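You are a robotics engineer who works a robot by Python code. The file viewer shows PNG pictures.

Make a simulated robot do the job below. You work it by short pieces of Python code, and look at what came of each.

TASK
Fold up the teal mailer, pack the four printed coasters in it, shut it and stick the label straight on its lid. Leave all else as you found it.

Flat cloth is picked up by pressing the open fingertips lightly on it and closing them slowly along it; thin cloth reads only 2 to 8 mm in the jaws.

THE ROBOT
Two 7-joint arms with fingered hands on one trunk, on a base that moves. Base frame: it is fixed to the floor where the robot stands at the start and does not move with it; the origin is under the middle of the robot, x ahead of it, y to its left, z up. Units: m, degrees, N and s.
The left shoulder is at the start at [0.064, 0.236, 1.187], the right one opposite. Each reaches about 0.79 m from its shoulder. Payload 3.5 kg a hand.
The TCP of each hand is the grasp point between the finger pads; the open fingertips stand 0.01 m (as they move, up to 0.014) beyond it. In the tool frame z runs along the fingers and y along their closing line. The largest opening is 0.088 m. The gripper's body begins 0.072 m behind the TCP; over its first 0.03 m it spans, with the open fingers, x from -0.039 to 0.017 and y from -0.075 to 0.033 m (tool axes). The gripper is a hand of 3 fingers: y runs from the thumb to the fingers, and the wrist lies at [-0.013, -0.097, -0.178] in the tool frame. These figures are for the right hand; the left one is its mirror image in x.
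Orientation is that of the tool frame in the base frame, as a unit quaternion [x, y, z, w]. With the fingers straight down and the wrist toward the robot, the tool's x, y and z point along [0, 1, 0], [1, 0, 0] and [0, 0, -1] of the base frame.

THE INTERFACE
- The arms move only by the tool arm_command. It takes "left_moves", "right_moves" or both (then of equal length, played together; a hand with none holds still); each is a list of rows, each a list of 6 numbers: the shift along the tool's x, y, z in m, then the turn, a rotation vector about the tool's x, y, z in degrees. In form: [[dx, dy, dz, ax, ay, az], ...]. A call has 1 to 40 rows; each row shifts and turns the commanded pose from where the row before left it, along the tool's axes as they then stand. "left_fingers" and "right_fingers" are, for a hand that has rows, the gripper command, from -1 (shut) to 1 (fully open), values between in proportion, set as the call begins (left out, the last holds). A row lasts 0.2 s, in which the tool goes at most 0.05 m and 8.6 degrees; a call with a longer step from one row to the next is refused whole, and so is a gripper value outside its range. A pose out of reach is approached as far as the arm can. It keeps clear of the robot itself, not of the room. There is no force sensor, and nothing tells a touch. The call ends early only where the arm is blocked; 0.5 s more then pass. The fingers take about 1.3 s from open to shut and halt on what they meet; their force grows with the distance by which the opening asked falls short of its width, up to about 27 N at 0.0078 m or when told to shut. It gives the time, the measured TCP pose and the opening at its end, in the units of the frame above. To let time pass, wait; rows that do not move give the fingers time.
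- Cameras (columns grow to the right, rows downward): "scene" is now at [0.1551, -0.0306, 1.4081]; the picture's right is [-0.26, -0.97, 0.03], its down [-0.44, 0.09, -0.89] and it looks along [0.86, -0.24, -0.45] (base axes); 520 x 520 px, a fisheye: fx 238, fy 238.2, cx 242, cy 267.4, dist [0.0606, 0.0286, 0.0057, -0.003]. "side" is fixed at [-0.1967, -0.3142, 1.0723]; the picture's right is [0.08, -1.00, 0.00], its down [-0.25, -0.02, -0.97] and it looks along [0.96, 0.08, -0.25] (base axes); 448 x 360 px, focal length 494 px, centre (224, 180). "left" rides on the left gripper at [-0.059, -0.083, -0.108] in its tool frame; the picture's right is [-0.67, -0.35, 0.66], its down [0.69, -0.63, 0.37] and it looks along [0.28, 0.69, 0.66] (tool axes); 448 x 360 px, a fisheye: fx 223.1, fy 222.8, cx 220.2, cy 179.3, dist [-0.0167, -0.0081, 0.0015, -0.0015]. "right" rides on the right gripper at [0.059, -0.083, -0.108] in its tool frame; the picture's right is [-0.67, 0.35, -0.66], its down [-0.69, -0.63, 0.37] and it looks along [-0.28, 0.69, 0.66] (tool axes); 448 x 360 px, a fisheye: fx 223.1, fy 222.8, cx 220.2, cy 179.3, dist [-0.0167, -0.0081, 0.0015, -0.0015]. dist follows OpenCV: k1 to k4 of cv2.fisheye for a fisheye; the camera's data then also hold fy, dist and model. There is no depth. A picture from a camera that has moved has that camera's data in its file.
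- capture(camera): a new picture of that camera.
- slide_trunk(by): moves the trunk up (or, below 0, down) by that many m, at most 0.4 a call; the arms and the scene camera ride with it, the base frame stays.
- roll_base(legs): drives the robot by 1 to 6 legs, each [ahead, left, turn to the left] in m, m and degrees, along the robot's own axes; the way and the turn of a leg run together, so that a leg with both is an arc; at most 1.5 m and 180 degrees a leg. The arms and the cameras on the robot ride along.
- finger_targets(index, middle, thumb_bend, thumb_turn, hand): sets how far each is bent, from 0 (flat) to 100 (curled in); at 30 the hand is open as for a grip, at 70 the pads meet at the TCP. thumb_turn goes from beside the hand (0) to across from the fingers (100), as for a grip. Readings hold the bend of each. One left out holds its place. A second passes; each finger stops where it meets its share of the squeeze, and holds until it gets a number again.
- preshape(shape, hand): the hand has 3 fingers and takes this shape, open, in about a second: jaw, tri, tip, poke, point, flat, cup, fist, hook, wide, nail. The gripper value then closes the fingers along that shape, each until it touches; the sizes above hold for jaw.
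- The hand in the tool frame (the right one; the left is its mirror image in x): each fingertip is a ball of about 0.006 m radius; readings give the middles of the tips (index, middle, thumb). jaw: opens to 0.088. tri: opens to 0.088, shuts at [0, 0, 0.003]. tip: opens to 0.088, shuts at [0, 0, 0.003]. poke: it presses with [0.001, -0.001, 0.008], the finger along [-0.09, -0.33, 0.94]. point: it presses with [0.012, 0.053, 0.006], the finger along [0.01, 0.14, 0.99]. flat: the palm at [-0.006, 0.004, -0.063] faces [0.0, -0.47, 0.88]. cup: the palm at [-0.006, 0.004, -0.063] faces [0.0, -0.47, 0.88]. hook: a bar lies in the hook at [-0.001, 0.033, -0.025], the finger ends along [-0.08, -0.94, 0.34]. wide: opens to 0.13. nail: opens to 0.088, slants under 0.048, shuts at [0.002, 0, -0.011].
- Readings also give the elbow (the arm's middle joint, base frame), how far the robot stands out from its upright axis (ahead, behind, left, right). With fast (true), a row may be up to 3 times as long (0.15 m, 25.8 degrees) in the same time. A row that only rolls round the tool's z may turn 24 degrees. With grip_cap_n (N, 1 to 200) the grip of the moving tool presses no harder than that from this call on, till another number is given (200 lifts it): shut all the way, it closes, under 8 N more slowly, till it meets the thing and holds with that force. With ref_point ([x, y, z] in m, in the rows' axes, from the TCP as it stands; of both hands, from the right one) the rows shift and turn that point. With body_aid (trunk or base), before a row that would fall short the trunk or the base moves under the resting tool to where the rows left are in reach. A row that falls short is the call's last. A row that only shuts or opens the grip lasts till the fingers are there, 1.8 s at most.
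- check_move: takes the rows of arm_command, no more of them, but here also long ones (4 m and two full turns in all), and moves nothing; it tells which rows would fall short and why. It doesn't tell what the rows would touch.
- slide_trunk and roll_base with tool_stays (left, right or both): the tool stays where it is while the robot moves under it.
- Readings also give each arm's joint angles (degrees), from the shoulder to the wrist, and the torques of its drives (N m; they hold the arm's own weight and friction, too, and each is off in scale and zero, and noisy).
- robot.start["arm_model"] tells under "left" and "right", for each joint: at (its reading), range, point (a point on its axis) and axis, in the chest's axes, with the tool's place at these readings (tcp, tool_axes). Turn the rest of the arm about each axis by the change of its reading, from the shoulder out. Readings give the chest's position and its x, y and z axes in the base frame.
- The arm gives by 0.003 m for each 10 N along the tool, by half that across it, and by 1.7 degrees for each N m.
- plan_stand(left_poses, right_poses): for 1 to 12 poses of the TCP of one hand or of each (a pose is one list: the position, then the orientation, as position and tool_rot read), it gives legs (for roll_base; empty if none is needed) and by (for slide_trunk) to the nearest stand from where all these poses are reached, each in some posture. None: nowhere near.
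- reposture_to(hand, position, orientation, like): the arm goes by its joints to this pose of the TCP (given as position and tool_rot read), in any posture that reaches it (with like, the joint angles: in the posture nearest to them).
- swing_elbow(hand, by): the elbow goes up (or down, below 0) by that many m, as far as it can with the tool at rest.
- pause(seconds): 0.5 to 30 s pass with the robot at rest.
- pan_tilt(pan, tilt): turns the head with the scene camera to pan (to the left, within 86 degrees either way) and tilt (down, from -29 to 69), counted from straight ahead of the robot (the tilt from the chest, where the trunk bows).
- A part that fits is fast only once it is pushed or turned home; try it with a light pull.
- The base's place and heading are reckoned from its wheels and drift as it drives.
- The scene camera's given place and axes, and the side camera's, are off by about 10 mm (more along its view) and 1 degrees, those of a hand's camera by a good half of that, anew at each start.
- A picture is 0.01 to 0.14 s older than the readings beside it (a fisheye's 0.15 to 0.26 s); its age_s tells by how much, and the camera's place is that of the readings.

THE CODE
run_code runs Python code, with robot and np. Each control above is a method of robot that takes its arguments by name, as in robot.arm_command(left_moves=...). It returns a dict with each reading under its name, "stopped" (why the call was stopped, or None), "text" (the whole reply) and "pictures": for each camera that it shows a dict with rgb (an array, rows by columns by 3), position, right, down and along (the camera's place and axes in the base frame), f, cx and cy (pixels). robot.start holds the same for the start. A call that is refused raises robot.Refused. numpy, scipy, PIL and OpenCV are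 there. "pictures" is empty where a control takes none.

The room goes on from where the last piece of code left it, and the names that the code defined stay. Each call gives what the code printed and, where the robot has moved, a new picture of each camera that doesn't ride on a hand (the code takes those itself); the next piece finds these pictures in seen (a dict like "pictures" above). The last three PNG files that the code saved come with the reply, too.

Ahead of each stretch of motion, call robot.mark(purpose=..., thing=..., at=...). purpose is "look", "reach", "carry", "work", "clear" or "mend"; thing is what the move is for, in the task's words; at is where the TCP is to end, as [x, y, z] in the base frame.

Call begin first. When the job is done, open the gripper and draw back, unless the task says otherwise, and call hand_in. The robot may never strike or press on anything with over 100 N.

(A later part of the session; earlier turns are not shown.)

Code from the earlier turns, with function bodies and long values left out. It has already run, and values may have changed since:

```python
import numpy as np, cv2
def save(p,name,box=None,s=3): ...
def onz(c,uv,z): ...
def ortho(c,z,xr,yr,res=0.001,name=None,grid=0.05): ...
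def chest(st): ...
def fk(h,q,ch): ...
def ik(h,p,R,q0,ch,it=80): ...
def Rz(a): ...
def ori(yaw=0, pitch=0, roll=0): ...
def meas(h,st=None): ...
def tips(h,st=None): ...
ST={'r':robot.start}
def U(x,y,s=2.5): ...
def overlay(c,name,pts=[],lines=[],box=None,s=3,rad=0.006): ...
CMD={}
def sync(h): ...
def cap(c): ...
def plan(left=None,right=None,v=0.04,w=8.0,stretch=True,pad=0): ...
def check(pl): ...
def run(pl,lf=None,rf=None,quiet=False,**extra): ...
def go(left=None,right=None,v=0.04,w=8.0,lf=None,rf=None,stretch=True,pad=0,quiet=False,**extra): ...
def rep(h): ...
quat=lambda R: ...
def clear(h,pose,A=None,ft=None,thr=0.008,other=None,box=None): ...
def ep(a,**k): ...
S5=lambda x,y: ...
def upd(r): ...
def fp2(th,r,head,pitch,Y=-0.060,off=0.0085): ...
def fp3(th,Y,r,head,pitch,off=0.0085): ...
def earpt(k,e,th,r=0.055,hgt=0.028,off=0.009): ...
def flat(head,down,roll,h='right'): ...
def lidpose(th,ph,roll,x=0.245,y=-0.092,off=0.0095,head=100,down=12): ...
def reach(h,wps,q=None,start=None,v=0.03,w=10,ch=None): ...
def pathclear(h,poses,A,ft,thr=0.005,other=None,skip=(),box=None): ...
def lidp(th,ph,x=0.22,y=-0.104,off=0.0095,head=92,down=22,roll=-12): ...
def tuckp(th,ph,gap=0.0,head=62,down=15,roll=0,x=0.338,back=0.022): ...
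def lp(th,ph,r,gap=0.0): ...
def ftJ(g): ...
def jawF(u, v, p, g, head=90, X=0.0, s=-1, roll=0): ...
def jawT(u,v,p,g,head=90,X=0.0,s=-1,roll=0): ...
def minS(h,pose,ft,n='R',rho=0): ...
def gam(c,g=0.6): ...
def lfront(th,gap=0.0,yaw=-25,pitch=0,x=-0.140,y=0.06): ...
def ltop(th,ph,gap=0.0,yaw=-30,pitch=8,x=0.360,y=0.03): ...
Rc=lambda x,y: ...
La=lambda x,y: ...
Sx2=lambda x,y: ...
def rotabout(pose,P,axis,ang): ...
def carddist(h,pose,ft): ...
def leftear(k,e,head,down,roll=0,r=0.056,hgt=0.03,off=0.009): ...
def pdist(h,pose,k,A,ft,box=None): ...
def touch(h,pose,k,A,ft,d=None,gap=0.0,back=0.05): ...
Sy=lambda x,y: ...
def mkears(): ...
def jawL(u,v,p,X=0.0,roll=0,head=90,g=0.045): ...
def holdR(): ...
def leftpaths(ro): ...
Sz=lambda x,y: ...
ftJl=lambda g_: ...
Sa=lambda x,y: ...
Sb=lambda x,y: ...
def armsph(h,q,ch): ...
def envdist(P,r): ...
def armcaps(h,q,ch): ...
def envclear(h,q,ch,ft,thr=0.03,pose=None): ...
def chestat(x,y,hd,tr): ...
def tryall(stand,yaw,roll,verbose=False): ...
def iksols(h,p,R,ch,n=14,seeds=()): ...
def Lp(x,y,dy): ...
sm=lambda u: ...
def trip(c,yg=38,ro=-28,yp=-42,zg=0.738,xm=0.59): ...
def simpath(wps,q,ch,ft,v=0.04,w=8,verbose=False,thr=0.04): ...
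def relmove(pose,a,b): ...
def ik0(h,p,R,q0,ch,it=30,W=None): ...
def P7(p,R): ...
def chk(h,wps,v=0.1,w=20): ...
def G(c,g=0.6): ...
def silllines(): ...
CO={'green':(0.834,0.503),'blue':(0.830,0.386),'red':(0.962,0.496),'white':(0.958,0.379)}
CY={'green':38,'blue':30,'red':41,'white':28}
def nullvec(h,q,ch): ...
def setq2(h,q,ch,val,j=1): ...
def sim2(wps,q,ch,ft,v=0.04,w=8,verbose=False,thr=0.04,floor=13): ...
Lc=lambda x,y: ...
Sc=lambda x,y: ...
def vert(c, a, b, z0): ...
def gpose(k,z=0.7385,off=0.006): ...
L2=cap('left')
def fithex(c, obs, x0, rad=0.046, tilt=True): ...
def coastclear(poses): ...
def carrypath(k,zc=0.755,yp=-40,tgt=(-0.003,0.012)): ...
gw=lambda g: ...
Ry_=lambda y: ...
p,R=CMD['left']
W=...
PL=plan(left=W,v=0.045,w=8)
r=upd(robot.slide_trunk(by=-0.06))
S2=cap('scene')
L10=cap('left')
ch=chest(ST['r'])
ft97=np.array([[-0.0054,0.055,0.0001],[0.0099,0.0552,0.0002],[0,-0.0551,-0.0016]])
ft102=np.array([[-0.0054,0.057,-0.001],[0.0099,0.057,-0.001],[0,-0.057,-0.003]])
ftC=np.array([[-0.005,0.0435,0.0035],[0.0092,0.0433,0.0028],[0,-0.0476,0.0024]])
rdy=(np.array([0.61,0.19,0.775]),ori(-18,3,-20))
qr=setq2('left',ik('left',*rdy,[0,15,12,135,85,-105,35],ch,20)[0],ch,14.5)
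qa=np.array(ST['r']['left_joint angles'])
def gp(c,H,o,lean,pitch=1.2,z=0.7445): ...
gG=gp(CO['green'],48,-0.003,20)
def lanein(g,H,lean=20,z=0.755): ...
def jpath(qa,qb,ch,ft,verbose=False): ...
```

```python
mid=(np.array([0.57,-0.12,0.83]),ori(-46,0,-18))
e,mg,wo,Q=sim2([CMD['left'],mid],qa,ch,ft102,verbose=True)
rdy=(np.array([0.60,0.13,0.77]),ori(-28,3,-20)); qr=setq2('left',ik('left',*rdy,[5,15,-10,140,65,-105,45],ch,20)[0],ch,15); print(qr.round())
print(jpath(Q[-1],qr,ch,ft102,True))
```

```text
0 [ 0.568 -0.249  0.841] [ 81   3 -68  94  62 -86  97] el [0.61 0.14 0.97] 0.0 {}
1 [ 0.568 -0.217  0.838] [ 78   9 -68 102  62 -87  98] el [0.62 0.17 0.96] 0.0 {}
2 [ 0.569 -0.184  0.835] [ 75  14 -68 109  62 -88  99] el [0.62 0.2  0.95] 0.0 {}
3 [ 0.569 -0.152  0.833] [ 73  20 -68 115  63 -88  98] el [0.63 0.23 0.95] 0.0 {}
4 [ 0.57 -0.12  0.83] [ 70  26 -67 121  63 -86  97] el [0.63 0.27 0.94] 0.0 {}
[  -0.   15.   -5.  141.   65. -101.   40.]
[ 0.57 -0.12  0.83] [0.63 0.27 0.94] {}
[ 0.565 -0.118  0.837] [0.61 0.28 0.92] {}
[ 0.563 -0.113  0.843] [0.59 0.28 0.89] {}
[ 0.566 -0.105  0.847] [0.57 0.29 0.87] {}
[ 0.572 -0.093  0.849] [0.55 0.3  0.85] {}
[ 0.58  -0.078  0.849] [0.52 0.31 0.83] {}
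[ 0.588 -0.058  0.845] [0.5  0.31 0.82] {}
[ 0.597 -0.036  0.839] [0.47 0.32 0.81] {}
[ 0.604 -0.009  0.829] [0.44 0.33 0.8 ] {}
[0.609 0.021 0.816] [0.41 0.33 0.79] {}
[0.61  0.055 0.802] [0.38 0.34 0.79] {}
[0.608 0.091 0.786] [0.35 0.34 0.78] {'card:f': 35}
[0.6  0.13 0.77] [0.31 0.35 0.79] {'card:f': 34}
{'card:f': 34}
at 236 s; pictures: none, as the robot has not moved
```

```python
go(left=[mid],v=0.045)
r=upd(robot.reposture_to(hand='left',position=rdy[0].tolist(),orientation=quat(rdy[1]),like=[float(x) for x in qr])); sync('left'); rep('left'); print(r['stopped'],r['left_elbow'])
W=[(np.array([0.612,0.22,0.762]),ori(-12,4,-20)),(np.array([0.625,0.32,0.755]),ori(10,6,-20)),(np.array([0.69,0.44,0.755]),ori(32,6,-20)),(np.array([0.755,0.488,0.755]),ori(42,6,-20))]
e,mg,wo,Q=sim2([CMD['left']]+W,r['left_joint angles'],chest(r),ft102); print(e,mg,wo,Q[-1].round())
PL=plan(left=W,v=0.04,w=8); c=check(PL)
if r['stopped'] is None and min(wo.values())>10 and 'every row is in reach' in c['text'].split('\n')[0]:
    run(PL); r=ST['r']; print(r['left_elbow'],envclear('left',r['left_joint angles'],chest(r),r['left_fingertips'],0.06))
    LG1=cap('left'); overlay(G(LG1),'a.png',[np.r_[CO[k],0.746] for k in CO],[],None,2.5)
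    ortho(G(LG1),0.7465,(0.74,1.06),(0.32,0.60),0.0003,'b.png',0.02)
```

```text
left t=237.1 p [ 0.5709 -0.1197  0.8289] err mm [ 0.9  0.3 -1.1] rot [-0.1 -0.3  0. ] gap 0.0987 bend [25.0, 25.0, 6.0, 98.0] q [70, 26, -67, 122, 62, -87, 98]
left t=239.3 p [0.6002 0.1312 0.7711] err mm [0. 0. 0.] rot [0. 0. 0.] gap 0.0987 bend [25.0, 25.0, 6.0, 98.0] q [-1, 15, -5, 142, 65, -102, 40]
None [0.3123, 0.3423, 0.7868]
0.0 2 {'card:f': 18, 'sill:wrist': 20} [  9.  20.  36. 111.  42. -84.  56.]
every row is in reach
left fingertips at the last pose, as now bent (base frame): [[0.799, 0.52, 0.763], [0.791, 0.532, 0.759], [0.712, 0.449, 0.751]]
left t=242.8 p [0.7552 0.4885 0.7548] err mm [ 0.2  0.5 -0.2] rot [ 0.3  0.2 -0. ] gap 0.0987 bend [25.0, 25.0, 6.0, 98.0] q [8, 22, 35, 111, 42, -84, 57]
[0.3652, 0.3883, 0.8015] {'sill:wrist': 18, 'wall:f': 45}
at 243 s; pictures: scene, side, a.png, b.png
```

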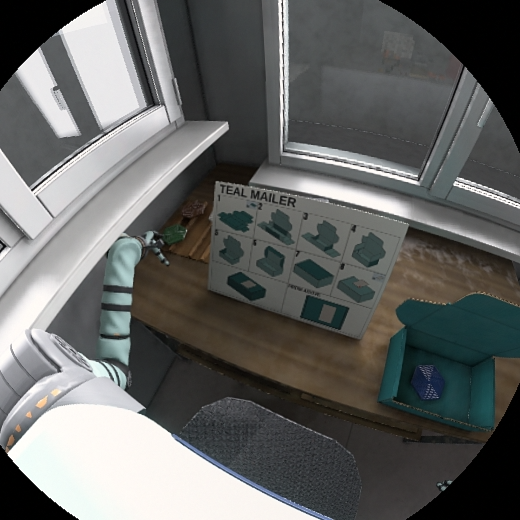

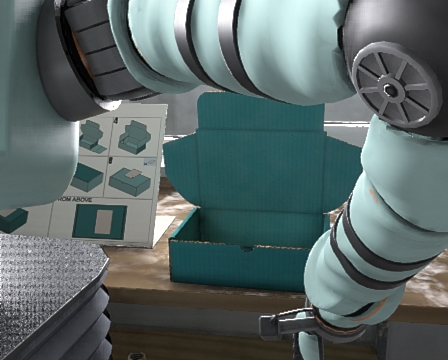

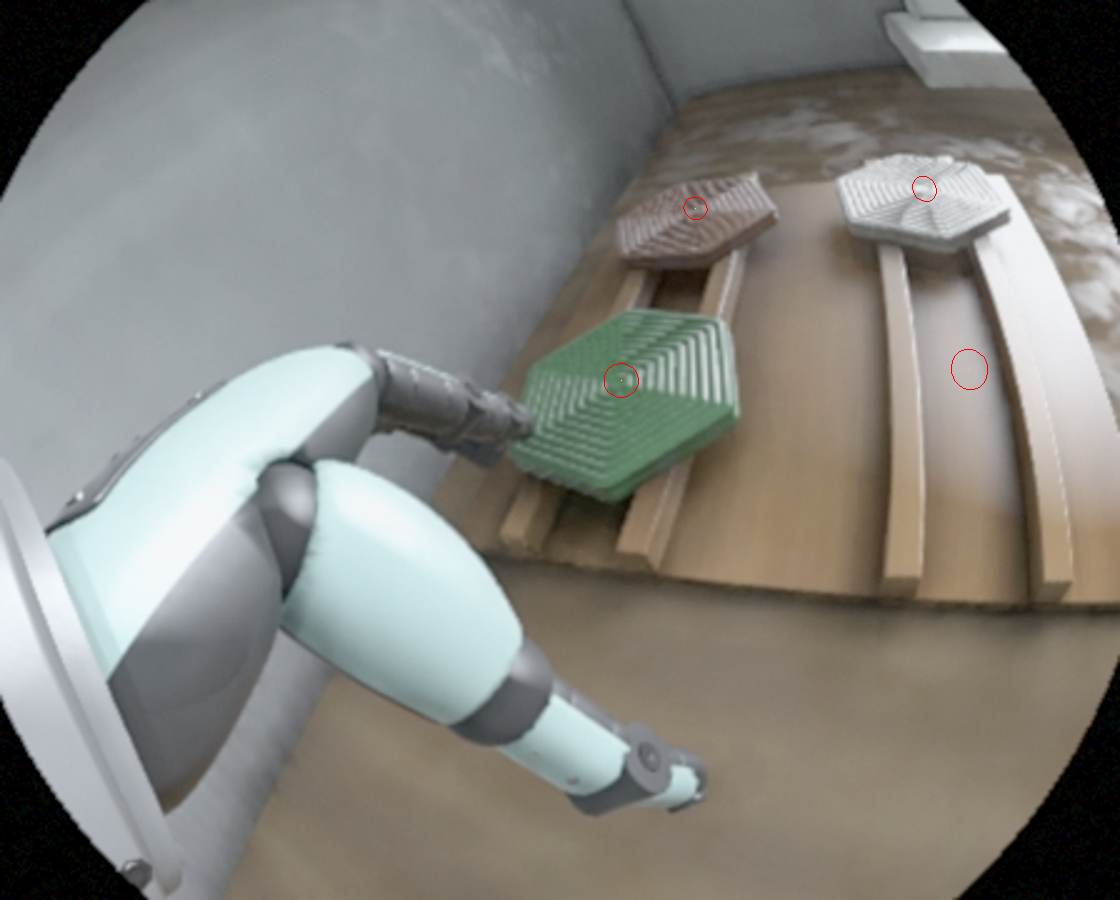

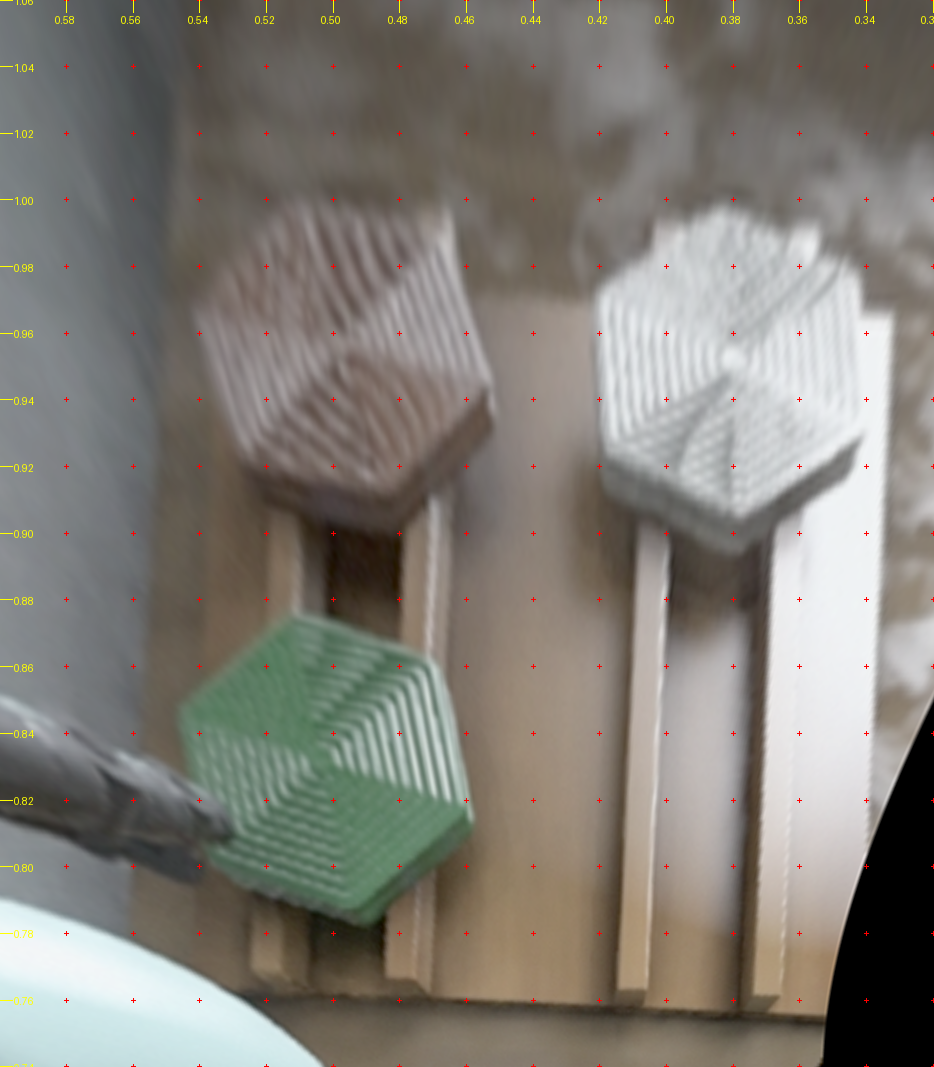

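```python
print(fithex(LG1,[(None,U(622,384)),(0,U(632,308)),(-1,U(725,319)),(-2,U(738,408)),(3,U(606,489)),(1,U(530,367))],[0.83,0.5,0.746,10],tilt=False))
for u in [(501,541),(524,545),(618,550),(650,555),(615,305),(640,305),(700,310),(722,313),(887,577),(920,580),(1043,583),(1072,583),(882,250),(903,252)]: print(u,onz(LG1,U(*u),0.7372).round(4))
```

```text
(array([0.8322, 0.5028, 0.7463]), np.float64(11.250344531373981), array([0.0001, 0.0011]), np.float64(1.2580232276832248))
(501, 541) [0.7718 0.5312 0.7372]
(524, 545) [0.7712 0.5216 0.7372]
(618, 550) [0.7723 0.489  0.7372]
(650, 555) [0.7714 0.4788 0.7372]
(615, 305) [0.8952 0.527  0.7372]
(640, 305) [0.8922 0.5139 0.7372]
(700, 310) [0.8827 0.4846 0.7372]
(722, 313) [0.8789 0.4748 0.7372]
(887, 577) [0.7681 0.4139 0.7372]
(920, 580) [0.7674 0.4052 0.7372]
(1043, 583) [0.766  0.371  0.7372]
(1072, 583) [0.7656 0.3621 0.7372]
(882, 250) [0.9144 0.4066 0.7372]
(903, 252) [0.9117 0.3975 0.7372]
at 243 s; pictures: none, as the robot has not moved
```

```python
CO.update(green=(0.8322,0.5026),red=(0.9555,0.496),white=(0.9525,0.3805)); CY.update(green=41.3,red=44,white=32)
RAIL=np.array([0.5264,0.484,0.4095,0.366]); ZR=0.7375
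def raild(P):
    dy=np.abs(P[:,1:2]-(RAIL[None]-0.045*(P[:,0:1]-0.77))).min(1)-0.005
    return np.hypot(np.maximum(dy,0),np.maximum(P[:,2]-ZR,0))-0.006
def evalg(k,H,o,lean=20,pitch=1.2,z=0.7445):
    g=gp(CO[k],H,o,lean,pitch,z); d=np.min([raild(g[0]+(ftC*(1-t)+ft97*t)@g[1].T) for t in (0,0.3,0.6,1)],0)
    T=g[0]+ftC@g[1].T; s=((T-np.r_[CO[k],0])@Rz(CY[k]))[:,1]
    return d,s,T[:,2]
for k in ('green','red','white'):
    res=[]
    for H in np.arange(CY[k]-12,CY[k]+13,2):
        for o in np.arange(-0.014,0.0141,0.001):
            d,s,z=evalg(k,H,o)
            if np.abs(s).max()<0.0175: res.append((round(d.min()*1e3,1),round(H),round(o,3),(d*1e3).round(1),(s*1e3).round(1)))
    res.sort(key=lambda x:-x[0]); print(k)
    for x in res[:3]: print('  ',x)
    for x in [x for x in res if abs(x[1]-CY[k])<7][:2]: print('  small',x)
    for x in [x for x in res if x[1]<=CY[k]+1][:2]: print('  low',x)
```

```text
green
   (np.float64(4.5), 53, np.float64(-0.0), array([ 4.5, 10.1,  6.4]), array([  3.7,  17. , -10.3]))
   (np.float64(4.4), 51, np.float64(0.002), array([ 4.6, 10.6,  4.4]), array([ 4.1, 17.4, -6.7]))
   (np.float64(4.1), 51, np.float64(0.001), array([ 4.1, 10. ,  5. ]), array([ 3.1, 16.4, -7.7]))
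  small (np.float64(2.6), 47, np.float64(0.002), array([3. , 9.2, 2.6]), array([ 0.9, 14.4, -3.6]))
  small (np.float64(2.5), 47, np.float64(0.001), array([2.5, 8.5, 3.1]), array([-0.1, 13.4, -4.6]))
  low (np.float64(0.5), 41, np.float64(-0.0), array([0.5, 5.3, 0.9]), array([-5.9,  7.7, -0.8]))
  low (np.float64(0.4), 41, np.float64(-0.001), array([0.4, 4.5, 1.5]), array([-6.9,  6.7, -1.8]))
red
   (np.float64(4.9), 54, np.float64(0.002), array([ 4.9, 10.4,  6.6]), array([ 4.1, 17.4, -6.7]))
   (np.float64(4.8), 56, np.float64(-0.0), array([4.8, 9.9, 8.5]), array([  3.7,  17. , -10.3]))
   (np.float64(4.5), 52, np.float64(0.003), array([ 4.5, 10.3,  5.2]), array([ 3.5, 16.9, -4.2]))
  small (np.float64(3.7), 50, np.float64(0.003), array([3.7, 9.7, 4.2]), array([ 1.9, 15.4, -2.6]))
  small (np.float64(3.7), 50, np.float64(0.004), array([ 4.2, 10.3,  3.7]), array([ 2.9, 16.4, -1.6]))
  low (np.float64(1.3), 44, np.float64(0.003), array([1.5, 7.5, 1.3]), array([-2.9, 10.7,  2.2]))
  low (np.float64(1.2), 44, np.float64(0.002), array([1.2, 6.8, 1.9]), array([-3.9,  9.7,  1.2]))
white
   (np.float64(1.0), 44, np.float64(-0.0), array([1.1, 6.7, 1. ]), array([  3.7,  17. , -10.3]))
   (np.float64(0.8), 44, np.float64(-0.001), array([0.8, 6. , 1.6]), array([  2.7,  16. , -11.2]))
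   (np.float64(0.7), 26, np.float64(0.013), array([0.7, 8.3, 1.6]), array([ 2.3, 15.8, 16.9]))
  small (np.float64(0.7), 26, np.float64(0.013), array([0.7, 8.3, 1.6]), array([ 2.3, 15.8, 16.9]))
  small (np.float64(0.5), 26, np.float64(0.012), array([0.5, 7.4, 0.8]), array([ 1.3, 14.8, 15.9]))
  low (np.float64(0.7), 26, np.float64(0.013), array([0.7, 8.3, 1.6]), array([ 2.3, 15.8, 16.9]))
  low (np.float64(0.5), 26, np.float64(0.012), array([0.5, 7.4, 0.8]), array([ 1.3, 14.8, 15.9]))
at 243 s; pictures: none, as the robot has not moved
```

```python
gG=gp(CO['green'],49,0.0015,20)
W=[(np.r_[gG[0][:2]-[0.012,0.003],0.756],ori(48,5,-20)),(np.r_[gG[0][:2],0.753],ori(49,3.5,-20),0.012),(gG[0],gG[1],0.006)]
e,mg,wo,Q=sim2([CMD['left']]+W,ST['r']['left_joint angles'],chest(ST['r']),ft102); print(e,mg,wo)
go(left=W,v=0.03); T=tips('left'); print(T)
p,R=meas('left'); Tc=p+ftC@R.T; print('at contact',Tc,raild(Tc))
LG2=cap('left'); overlay(G(LG2),'a.png',T,[],None,2.5)
```

```text
0.0 33 {'sill:wrist': 17, 'wall:f': 22}
left t=244.1 p [0.8329 0.5043 0.7459] err mm [ 0.5 -0.8  1.4] rot [ 0.4  0.2 -0.2] gap 0.0987 bend [25.0, 25.0, 6.0, 98.0] q [23, 26, 33, 91, 35, -84, 62]
[[0.8729 0.543  0.7496]
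 [0.8633 0.5539 0.7451]
 [0.7948 0.4617 0.7468]]
at contact [[0.866  0.5332 0.7453]
 [0.8557 0.5421 0.7412]
 [0.8022 0.468  0.7425]] [0.0039 0.009  0.0048]
at 244 s; pictures: scene, side, a.png
```

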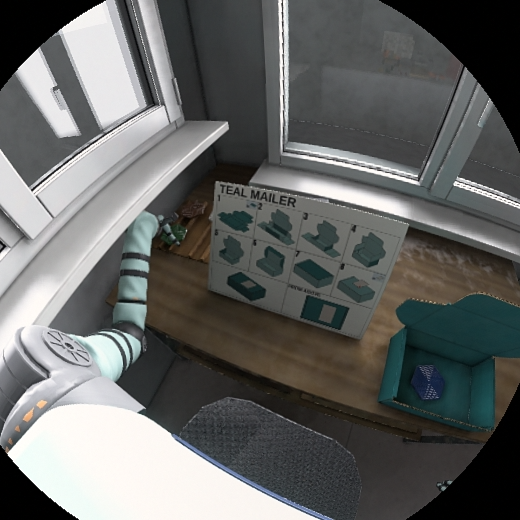

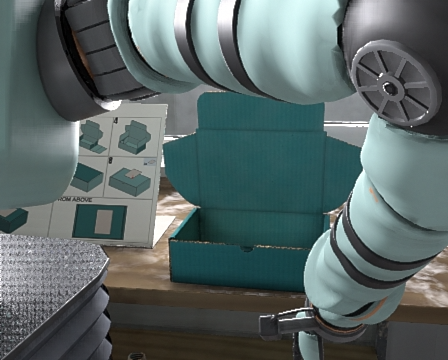

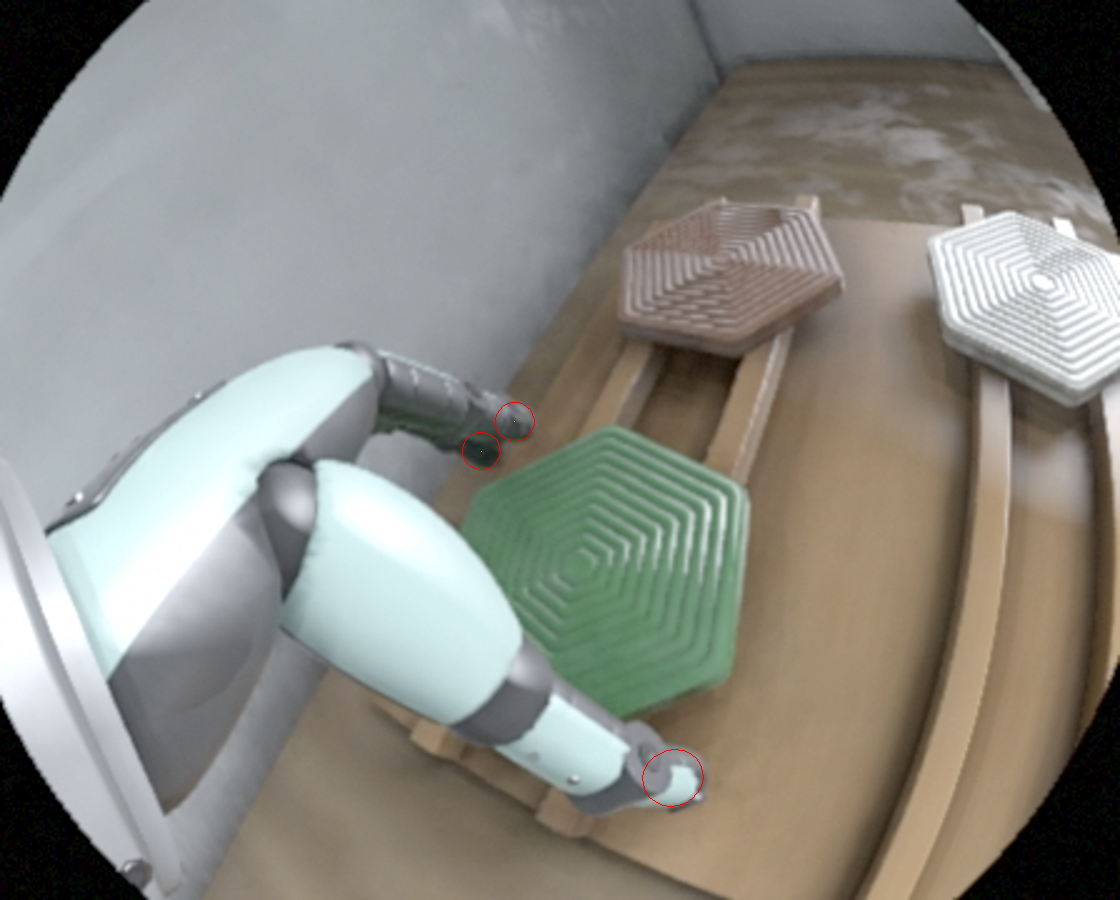

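```python
print(fithex(LG2,[(None,U(579,568)),(0,U(612,425)),(-1,U(749,489)),(-2,U(728,672)),(1,U(475,492))],[0.83,0.5,0.746,10],tilt=False))
p,R=CMD['left']; g=(p+[0,0,-0.0022],R)
run({'left':[g]*5},lf=-1,grip_cap_n=5); print(tips('left'),ST['r']['left_fingertips'])
LG3=cap('left'); overlay(G(LG3,0.7),'a.png',tips('left'),[],(170,150,320,330),6)
```

```text
(array([0.8339, 0.5032, 0.7452]), np.float64(11.53626587555442), array([0.0025, 0.0016]), np.float64(0.8138323256694378))
left t=245.5 p [0.8304 0.5027 0.7436] err mm [-2.  -2.4  1.3] rot [ 0.4  0.2 -0.2] gap 0.0812 bend [34.0, 34.0, 33.0, 97.0] q [23, 25, 33, 91, 35, -84, 62]
[[0.8642 0.5319 0.7423]
 [0.8553 0.5425 0.7381]
 [0.7986 0.4655 0.7408]] [[-0.005, 0.0442, 0.0042], [0.0093, 0.0462, 0.0037], [0.0, -0.049, 0.0018]]
at 245 s; pictures: scene, side, a.png
```

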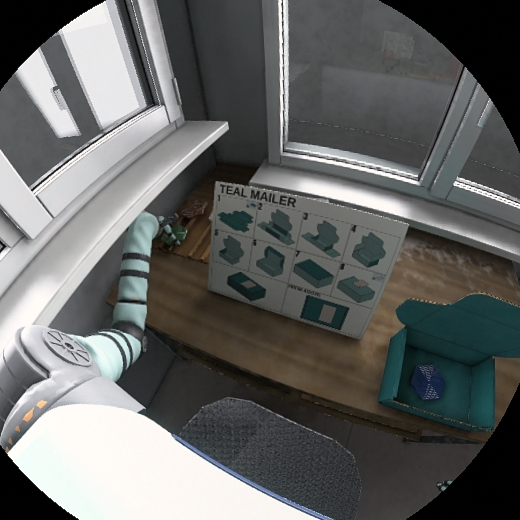

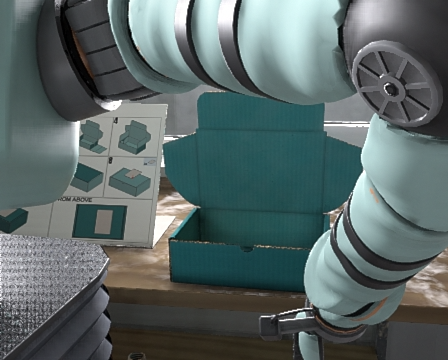

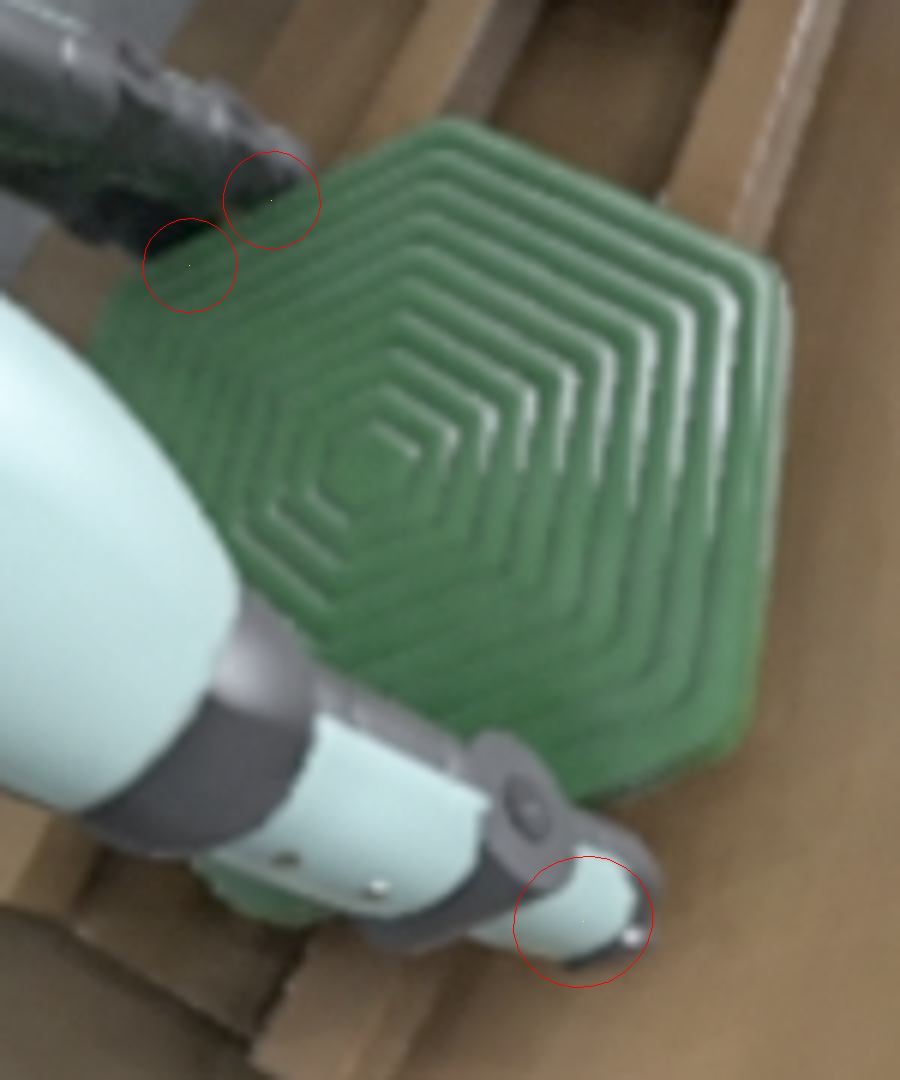

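```python
hb=fithex(L10,[(None,U(537,452,2)),(0,U(541,379,2)),(-1,U(605,402,2)),(-2,U(607,480,2)),(3,U(531,530,2)),(2,U(465,487,2)),(1,U(470,417,2))],[0.59,-0.3,0.731,-78],tilt=False); print(hb)
robot.mark(purpose='carry',thing='green printed coaster',at=[float(hb[0][0]),float(hb[0][1]),0.738])
def carry_out(H,via):
    p,R=CMD['left']; Rg=R.copy(); Ry_=lambda y: Rz(y-H)@Rg
    W=[(p+[0,0,0.0095],R,0.005)]+[(np.array(v[:3]),Ry_(v[3]))+tuple(v[4:]) for v in via]+[(np.array([0.665,0.385,0.752]),Ry_(22)),(np.array([0.615,0.322,0.752]),Ry_(6)),(np.array([0.608,0.22,0.755]),Ry_(-16)),(np.array([0.60,0.08,0.768]),Ry_(-34))]
    e,mg,wo,Q=sim2([CMD['left']]+W,ST['r']['left_joint angles'],chest(ST['r']),ftC,v=0.035,w=7); print(e,mg,wo)
    PL=plan(left=W,v=0.035,w=7); print(len(PL['left']),[o for o in coastclear(PL['left']) if o]); c=check(PL)
    return PL,Ry_,min(wo.values())>8 and 'every row is in reach' in c['text'].split('\n')[0]
PL,Ry_,ok=carry_out(49,[(0.79,0.495,0.752,46,0.025),(0.735,0.465,0.752,38)])
if ok:
    run(PL); print(ST['r']['left_fingertips'],ST['r']['left_elbow'])
    LG4=cap('left'); overlay(G(LG4,0.8),'a.png',tips('left'),[],None,2.5)
```

```text
(array([ 0.5844, -0.2919,  0.7372]), np.float64(-76.21115674329326), array([ 0.0015, -0.0013]), np.float64(2.024903006900445))
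0.0 4 {'sill:wrist': 14, 'wall:f': 25, 'card:f': 30}
18 [{'card': 25}, {'card': 21}, {'card': 29}, {'card': 30}]
every row is in reach
left fingertips at the last pose, as now bent (base frame): [[0.634, 0.048, 0.766], [0.642, 0.059, 0.761], [0.559, 0.105, 0.764]]
left t=249.6 p [0.5999 0.0782 0.7668] err mm [-0.1 -1.8 -1.2] rot [ 0.3  0.1 -0. ] gap 0.0783 bend [35.0, 35.0, 33.0, 98.0] q [7, 14, -15, 137, 63, -105, 46]
[[-0.005, 0.0446, 0.0041], [0.0099, 0.0449, 0.0032], [-0.0004, -0.0482, 0.0015]] [0.3538, 0.3289, 0.7815]
at 250 s; pictures: scene, side, a.png
```

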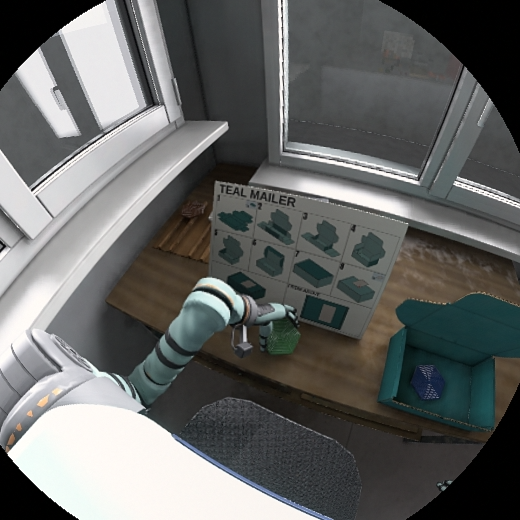

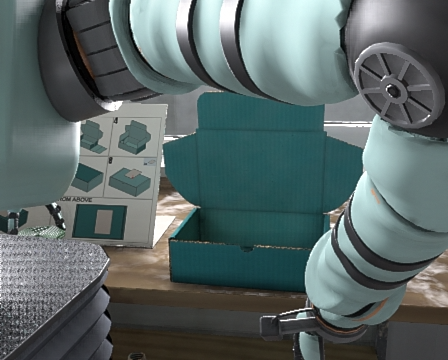

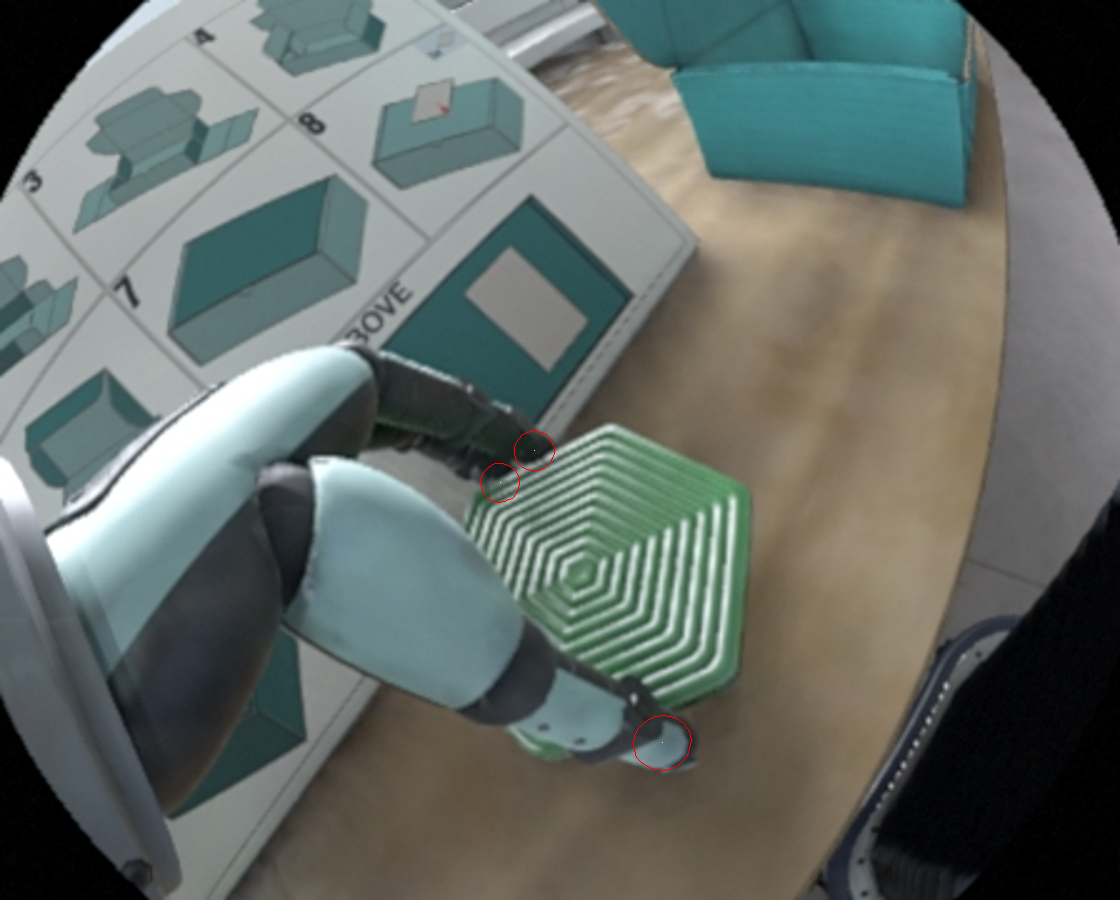

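```python
cb=onz(L10,U(537,452,2),0.7312); print(cb)
hg=fithex(LG4,[(None,U(581,572)),(0,U(612,423)),(-1,U(750,490)),(-2,U(735,682)),(3,U(545,760))],[0.60,0.08,0.77,-72]); print(hg,meas('left')[0])
def place(hin,top,yawv,Ry_,H0):
    # hin: fitted top centre and vertex yaw of the held coaster at the present pose; top: where its top centre is to end
    pm=meas('left')[0]; dy=yawv-hin[1]; Rp_=Ry_(H0+dy); tcp=np.array(top)-Rz(dy)@(hin[0]-pm); print('yaw',H0+dy,'tcp',tcp)
    W=[(np.array([0.595,-0.02,0.802]),Ry_(H0+dy-2)),(np.array([0.585,-0.11,0.83]),Rp_),(np.r_[tcp[:2]+[-0.008,0.03],0.829],Rp_),(np.r_[tcp[:2]+[-0.002,0],0.797],Rp_),(tcp+[0,0,0.012],Rp_,0.03),(tcp,Rp_,0.007)]
    PL=plan(left=W,v=0.04,w=7); r=check(PL)
    for p,o in zip(PL['left'],coastclear(PL['left'])): 
        c=clear('left',p,None,None,0.012)
        if c or (o and min(o.values())<18): print(p[0].round(3),o,c)
    return PL,'every row is in reach' in r['text'].split('\n')[0]
PL,ok=place(hg,[0.5895,-0.2955,0.7222+0.018+0.0015],-77,Ry_,-34)
if ok and abs(hg[2]).max()<5:
    run(PL); print(tips('left'),ST['r']['left_elbow'])
    LG5=cap('left'); overlay(G(LG5,0.6),'a.png',tips('left'),[],None,2.5)
```

```text
[ 0.5853 -0.2918  0.7312]
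(array([0.5973, 0.0773, 0.7655]), np.float64(-70.69428815585438), array([-2.7925, -2.6654]), np.float64(1.311927152135155)) [0.5999 0.0782 0.7668]
yaw -40.30571184414562 tcp [ 0.5922 -0.2949  0.743 ]
every row is in reach
left fingertips at the last pose, as now bent (base frame): [[0.622, -0.329, 0.739], [0.632, -0.319, 0.735], [0.555, -0.266, 0.738]]
[ 0.592 -0.295  0.743] {} {'base:f': 9}
left t=252.9 p [ 0.5933 -0.2981  0.7401] err mm [ 1.1 -3.2 -2.9] rot [ 0.3 -0.  -0.1] gap 0.0807 bend [36.0, 35.0, 32.0, 97.0] q [81, -4, -81, 71, 49, -59, 96]
[[ 0.622  -0.331   0.7383]
 [ 0.6329 -0.321   0.7345]
 [ 0.556  -0.2676  0.738 ]] [0.586, 0.1055, 0.9589]
at 253 s; pictures: scene, side, a.png
```

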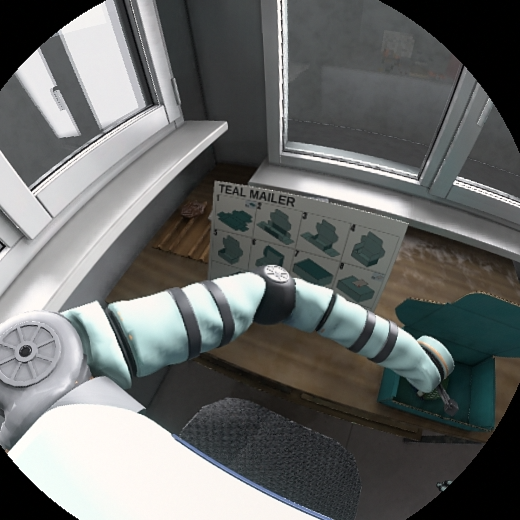

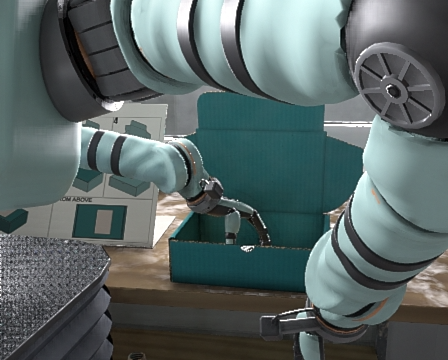

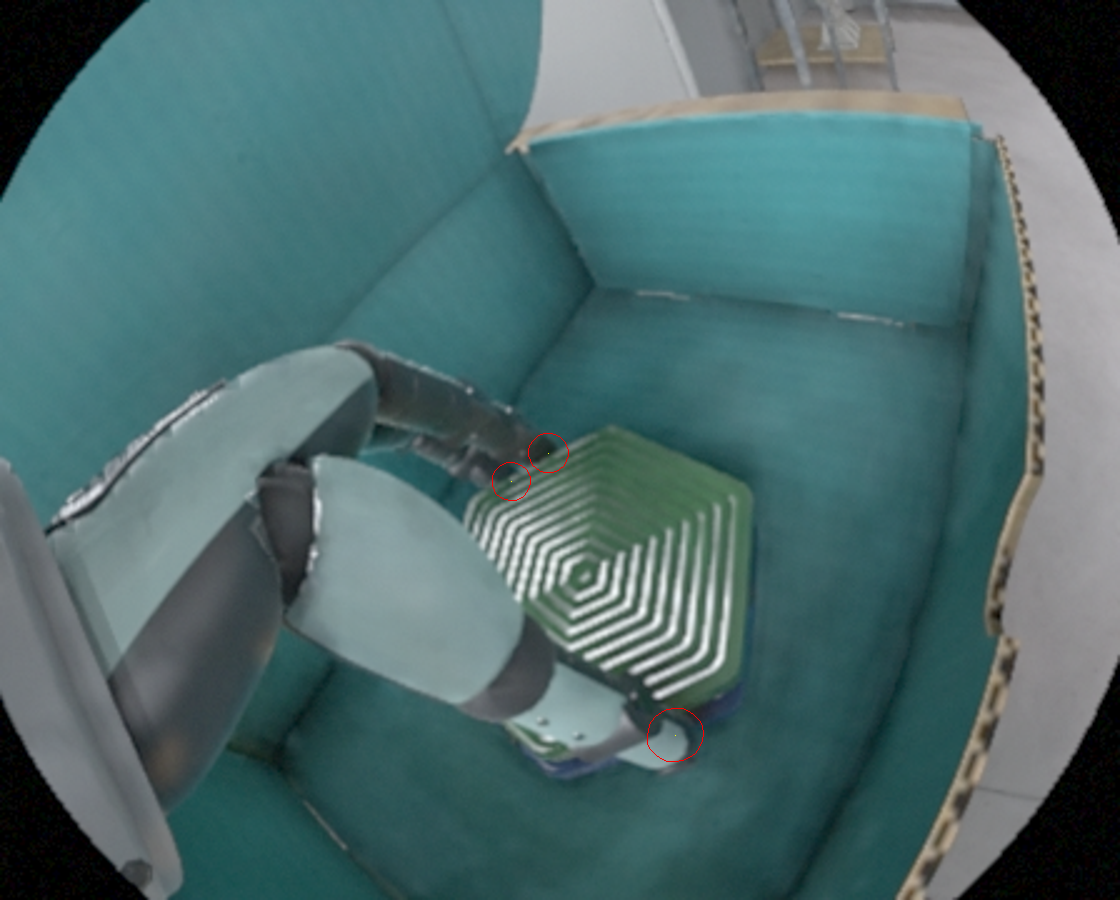

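```python
def release_return(thing,nxt,at):
    robot.mark(purpose='clear',thing=thing,at=mid[0].tolist())
    p,R=CMD['left']
    W=[(p+[0,0,0.001],R,0.0007),(p+[-0.003,0.003,0.04],R),(np.array([0.578,-0.265,0.828]),R),(np.array([0.57,-0.20,0.835]),mid[1]),mid]
    PL=plan(left=W,v=0.045,w=8)
    for q_ in PL['left'][2:]:
        c=clear('left',q_,None,ft102,0.012)
        if c: print(q_[0].round(3),c)
    run(PL,lf=gw(0.102),grip_cap_n=200); r=ST['r']; print(r['left_elbow'])
    if nxt is None: return
    wo=jpath(np.array(r['left_joint angles']),qr,chest(r),ft102); print(wo)
    if r['stopped'] is None and min(wo.values(),default=99)>12:
        robot.mark(purpose='reach',thing=nxt,at=at)
        r=upd(robot.reposture_to(hand='left',position=rdy[0].tolist(),orientation=quat(rdy[1]),like=[float(x) for x in qr])); sync('left'); rep('left'); print(r['stopped'],r['left_elbow'])
release_return('green printed coaster','red printed coaster',[0.956,0.499,0.744])
print(fithex(LG2,[(None,U(723,259)),(0,U(722,201)),(-1,U(812,208)),(-2,U(843,277)),(3,U(738,340)),(2,U(618,318)),(1,U(626,247))],[0.955,0.5,0.746,14],tilt=False))
print(onz(LG2,U(723,259),0.7465),onz(LG2,U(1043,283),0.7465),onz(L2,U(618,272),0.7465))
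ortho(G(LG2),0.7465,(0.86,1.04),(0.32,0.58),0.00025,'b.png',0.02)
S3=cap('scene'); save(G(S3),'a.png',(360,290,520,450),5)
```

```text
left t=255.6 p [ 0.5698 -0.1238  0.8298] err mm [-0.2 -3.8 -0.2] rot [ 0.1 -0.2  0.1] gap 0.0985 bend [25.0, 26.0, 5.0, 98.0] q [87, 30, -82, 122, 59, -73, 109]
[0.6597, 0.2553, 1.0294]
{'card:f': 33}
left t=258.1 p [0.5999 0.1302 0.7702] err mm [0. 0. 0.] rot [0. 0. 0.] gap 0.0985 bend [25.0, 26.0, 5.0, 98.0] q [-1, 14, -5, 141, 65, -102, 40]
None [0.3129, 0.3466, 0.7888]
(array([0.9599, 0.4981, 0.7444]), np.float64(16.97703530515326), array([-0.0008, -0.0013]), np.float64(2.431438782170801))
[0.9561 0.4975 0.7465] [0.9529 0.3809 0.7465] [0.9502 0.3783 0.7465]
at 258 s; pictures: scene, side, b.png, a.png
```

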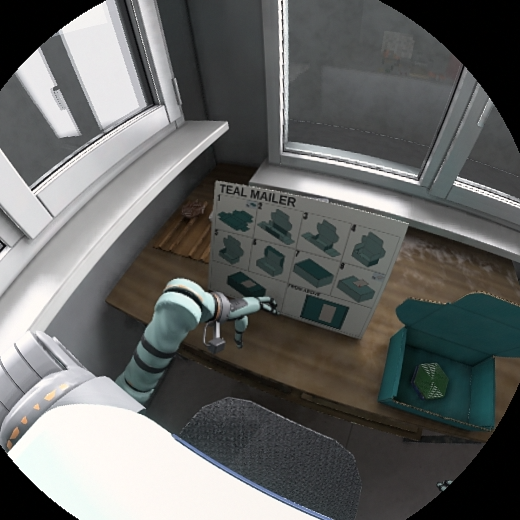

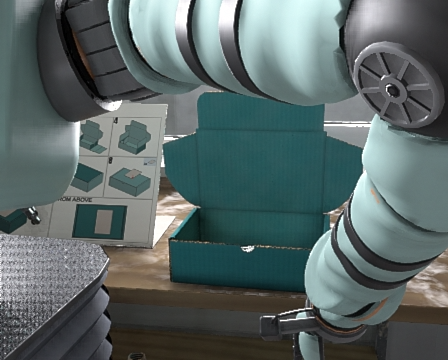

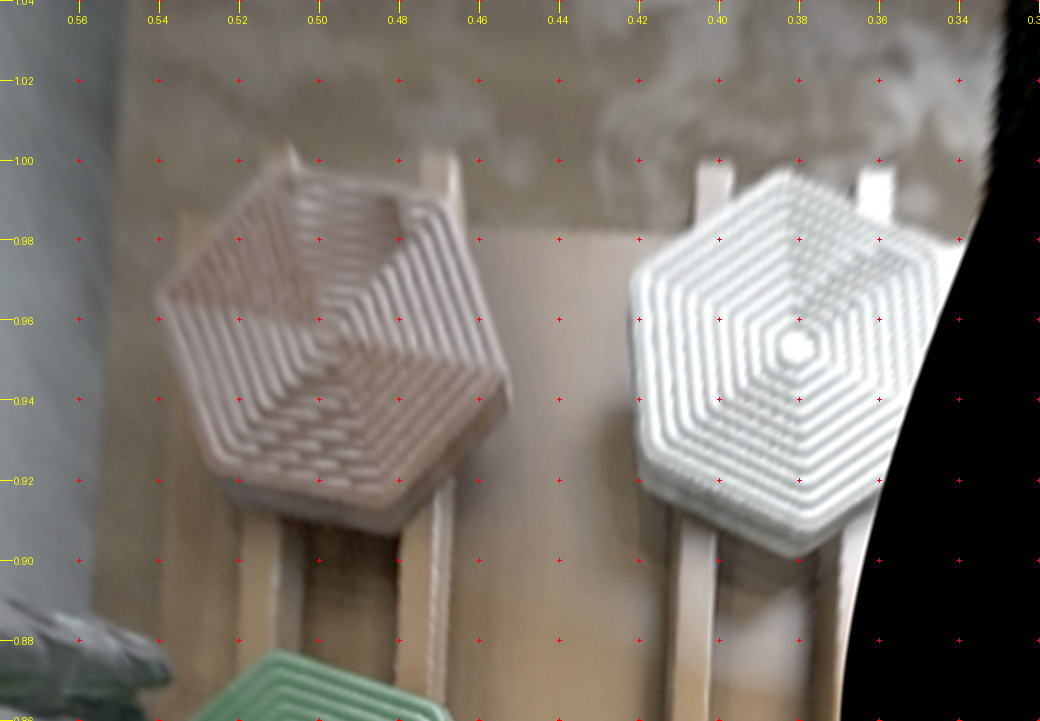

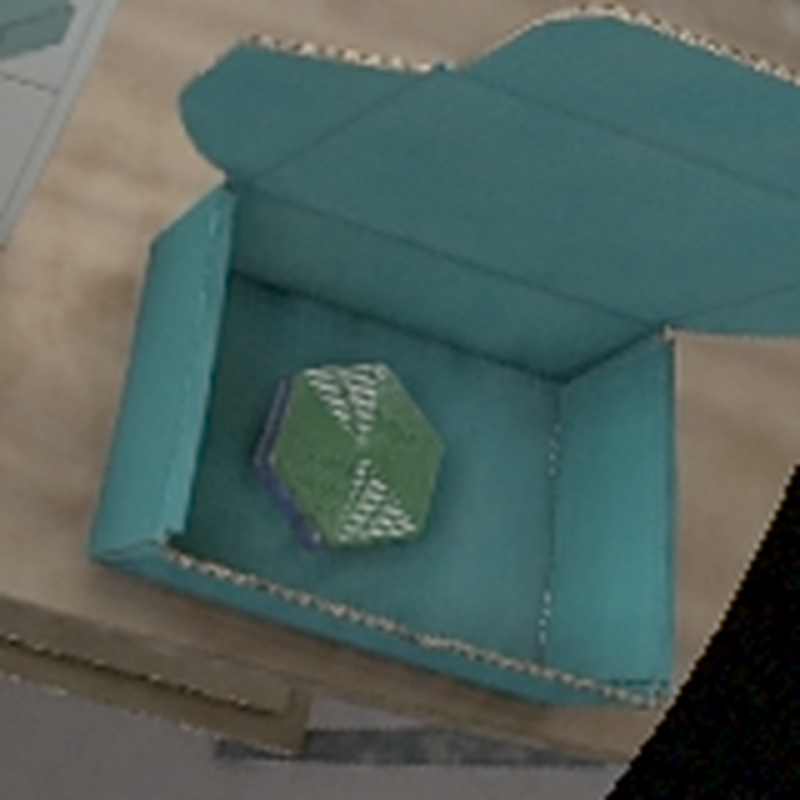

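```python
CO['red']=(0.9555,0.4972); CY['red']=46; CO['white']=(0.952,0.380); CY['white']=32
print(evalg('red',51,0.002))
gR=gp(CO['red'],51,0.002,20,z=0.7438)
W=[(np.array([0.612,0.22,0.762]),ori(-12,4,-20)),(np.array([0.625,0.32,0.755]),ori(10,6,-20)),(np.array([0.69,0.41,0.755]),ori(30,6,-20)),(np.array([0.80,0.47,0.755]),ori(44,6,-20)),
   (np.r_[gR[0][:2]-[0.012,0.002],0.756],ori(50,5,-20)),(np.r_[gR[0][:2],0.753],ori(51,3.5,-20),0.012),(gR[0],gR[1],0.006)]
r=ST['r']; e,mg,wo,Q=sim2([CMD['left']]+W,r['left_joint angles'],chest(r),ft102,verbose=True); print(e,mg,wo)
PL=plan(left=W,v=0.04,w=8); c=check(PL)
```

```text
(array([0.0046, 0.0106, 0.0042]), array([ 0.0001,  0.0136, -0.0028]), array([0.7438, 0.7396, 0.7412]))
0 [0.6  0.13 0.77] [  -1   14   -5  141   64 -101   40] el [0.31 0.34 0.79] 0.0 {'card:f': 34}
1 [0.605 0.168 0.767] [ -5  15   1 142  64 -97  39] el [0.29 0.35 0.79] 0.0 {'card:f': 29}
2 [0.61  0.206 0.763] [ -9  15   7 142  64 -93  37] el [0.27 0.36 0.8 ] 0.0 {'card:f': 24}
3 [0.615 0.241 0.761] [-12  14  12 141  63 -90  37] el [0.25 0.36 0.8 ] 0.0 {'card:f': 21}
4 [0.619 0.276 0.758] [-14  13  17 141  61 -86  37] el [0.24 0.36 0.81] 0.0 {'card:f': 19}
5 [0.624 0.31  0.756] [-16  13  20 139  58 -82  39] el [0.23 0.36 0.81] 0.0 {'card:f': 18}
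6 [0.641 0.342 0.755] [-13  13  24 137  56 -82  43] el [0.24 0.36 0.81] 0.0 {'card:f': 38, 'sill:wrist': 31}
7 [0.663 0.373 0.755] [ -9  13  27 133  53 -84  47] el [0.27 0.36 0.8 ] 0.0 {'sill:wrist': 24}
8 [0.686 0.404 0.755] [ -4  14  30 128  49 -85  51] el [0.29 0.36 0.79] 0.0 {'sill:wrist': 20}
9 [0.717 0.425 0.755] [  2  15  31 123  45 -86  54] el [0.33 0.37 0.79] 0.0 {'sill:wrist': 20}
10 [0.751 0.443 0.755] [  8  17  32 116  41 -86  56] el [0.36 0.37 0.79] 0.0 {'sill:wrist': 20}
11 [0.784 0.461 0.755] [ 14  19  32 109  37 -85  58] el [0.4  0.37 0.8 ] 0.0 {'sill:wrist': 20}
12 [0.82  0.474 0.755] [ 20  21  32 100  33 -83  60] el [0.43 0.37 0.81] 0.0 {'sill:wrist': 19}
13 [0.857 0.481 0.755] [ 26  23  31  91  30 -80  60] el [0.47 0.37 0.82] 0.0 {'sill:wrist': 19}
14 [0.895 0.489 0.756] [ 33  26  30  81  26 -76  60] el [0.5  0.37 0.84] 0.0 {'sill:wrist': 18, 'wall:f': 37}
15 [0.932 0.496 0.756] [ 40  29  28  68  22 -71  61] el [0.53 0.38 0.86] 0.0 {'sill:wrist': 17, 'wall:f': 27}
16 [0.951 0.499 0.754] [ 44  31  27  60  21 -68  61] el [0.55 0.38 0.88] 0.0 {'sill:wrist': 17, 'wall:f': 22}
17 [0.955 0.5   0.75 ] [ 46  32  27  56  21 -67  60] el [0.56 0.38 0.89] 0.0 {'sill:wrist': 19, 'wall:f': 21}
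18 [0.955 0.5   0.744] [ 47  32  27  54  22 -67  60] el [0.56 0.38 0.89] 0.0 {'sill:wrist': 22, 'wall:f': 21}
0.0 2 {'card:f': 18, 'sill:wrist': 17, 'wall:f': 21}
every row is in reach
left fingertips at the last pose, as now bent (base frame): [[0.994, 0.538, 0.746], [0.985, 0.549, 0.742], [0.92, 0.455, 0.744]]
at 258 s; pictures: scene, side
```

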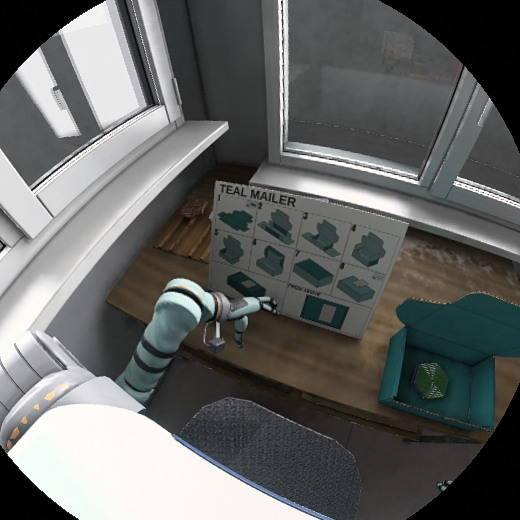

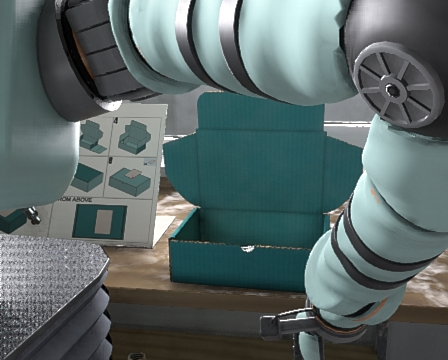

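```python
run(PL); T=tips('left'); print(T,ST['r']['left_elbow'])
p,R=meas('left'); Tc=p+ftC@R.T; print('at contact',Tc,raild(Tc))
LR1=cap('left'); overlay(G(LR1),'a.png',T,[],None,2.5)
```

```text
left t=262.1 p [0.9567 0.4992 0.7433] err mm [ 1.5 -0.8 -0.5] rot [ 0.4  0.1 -0.3] gap 0.0985 bend [25.0, 26.0, 5.0, 98.0] q [46, 33, 26, 54, 22, -67, 60]
[[0.9957 0.5387 0.7458]
 [0.985  0.5495 0.7425]
 [0.9201 0.4553 0.7434]] [0.5615, 0.3785, 0.8923]
at contact [[0.9888 0.5292 0.7428]
 [0.9782 0.5377 0.7386]
 [0.9272 0.4619 0.7399]] [0.0033 0.0097 0.0043]
at 262 s; pictures: scene, side, a.png
```

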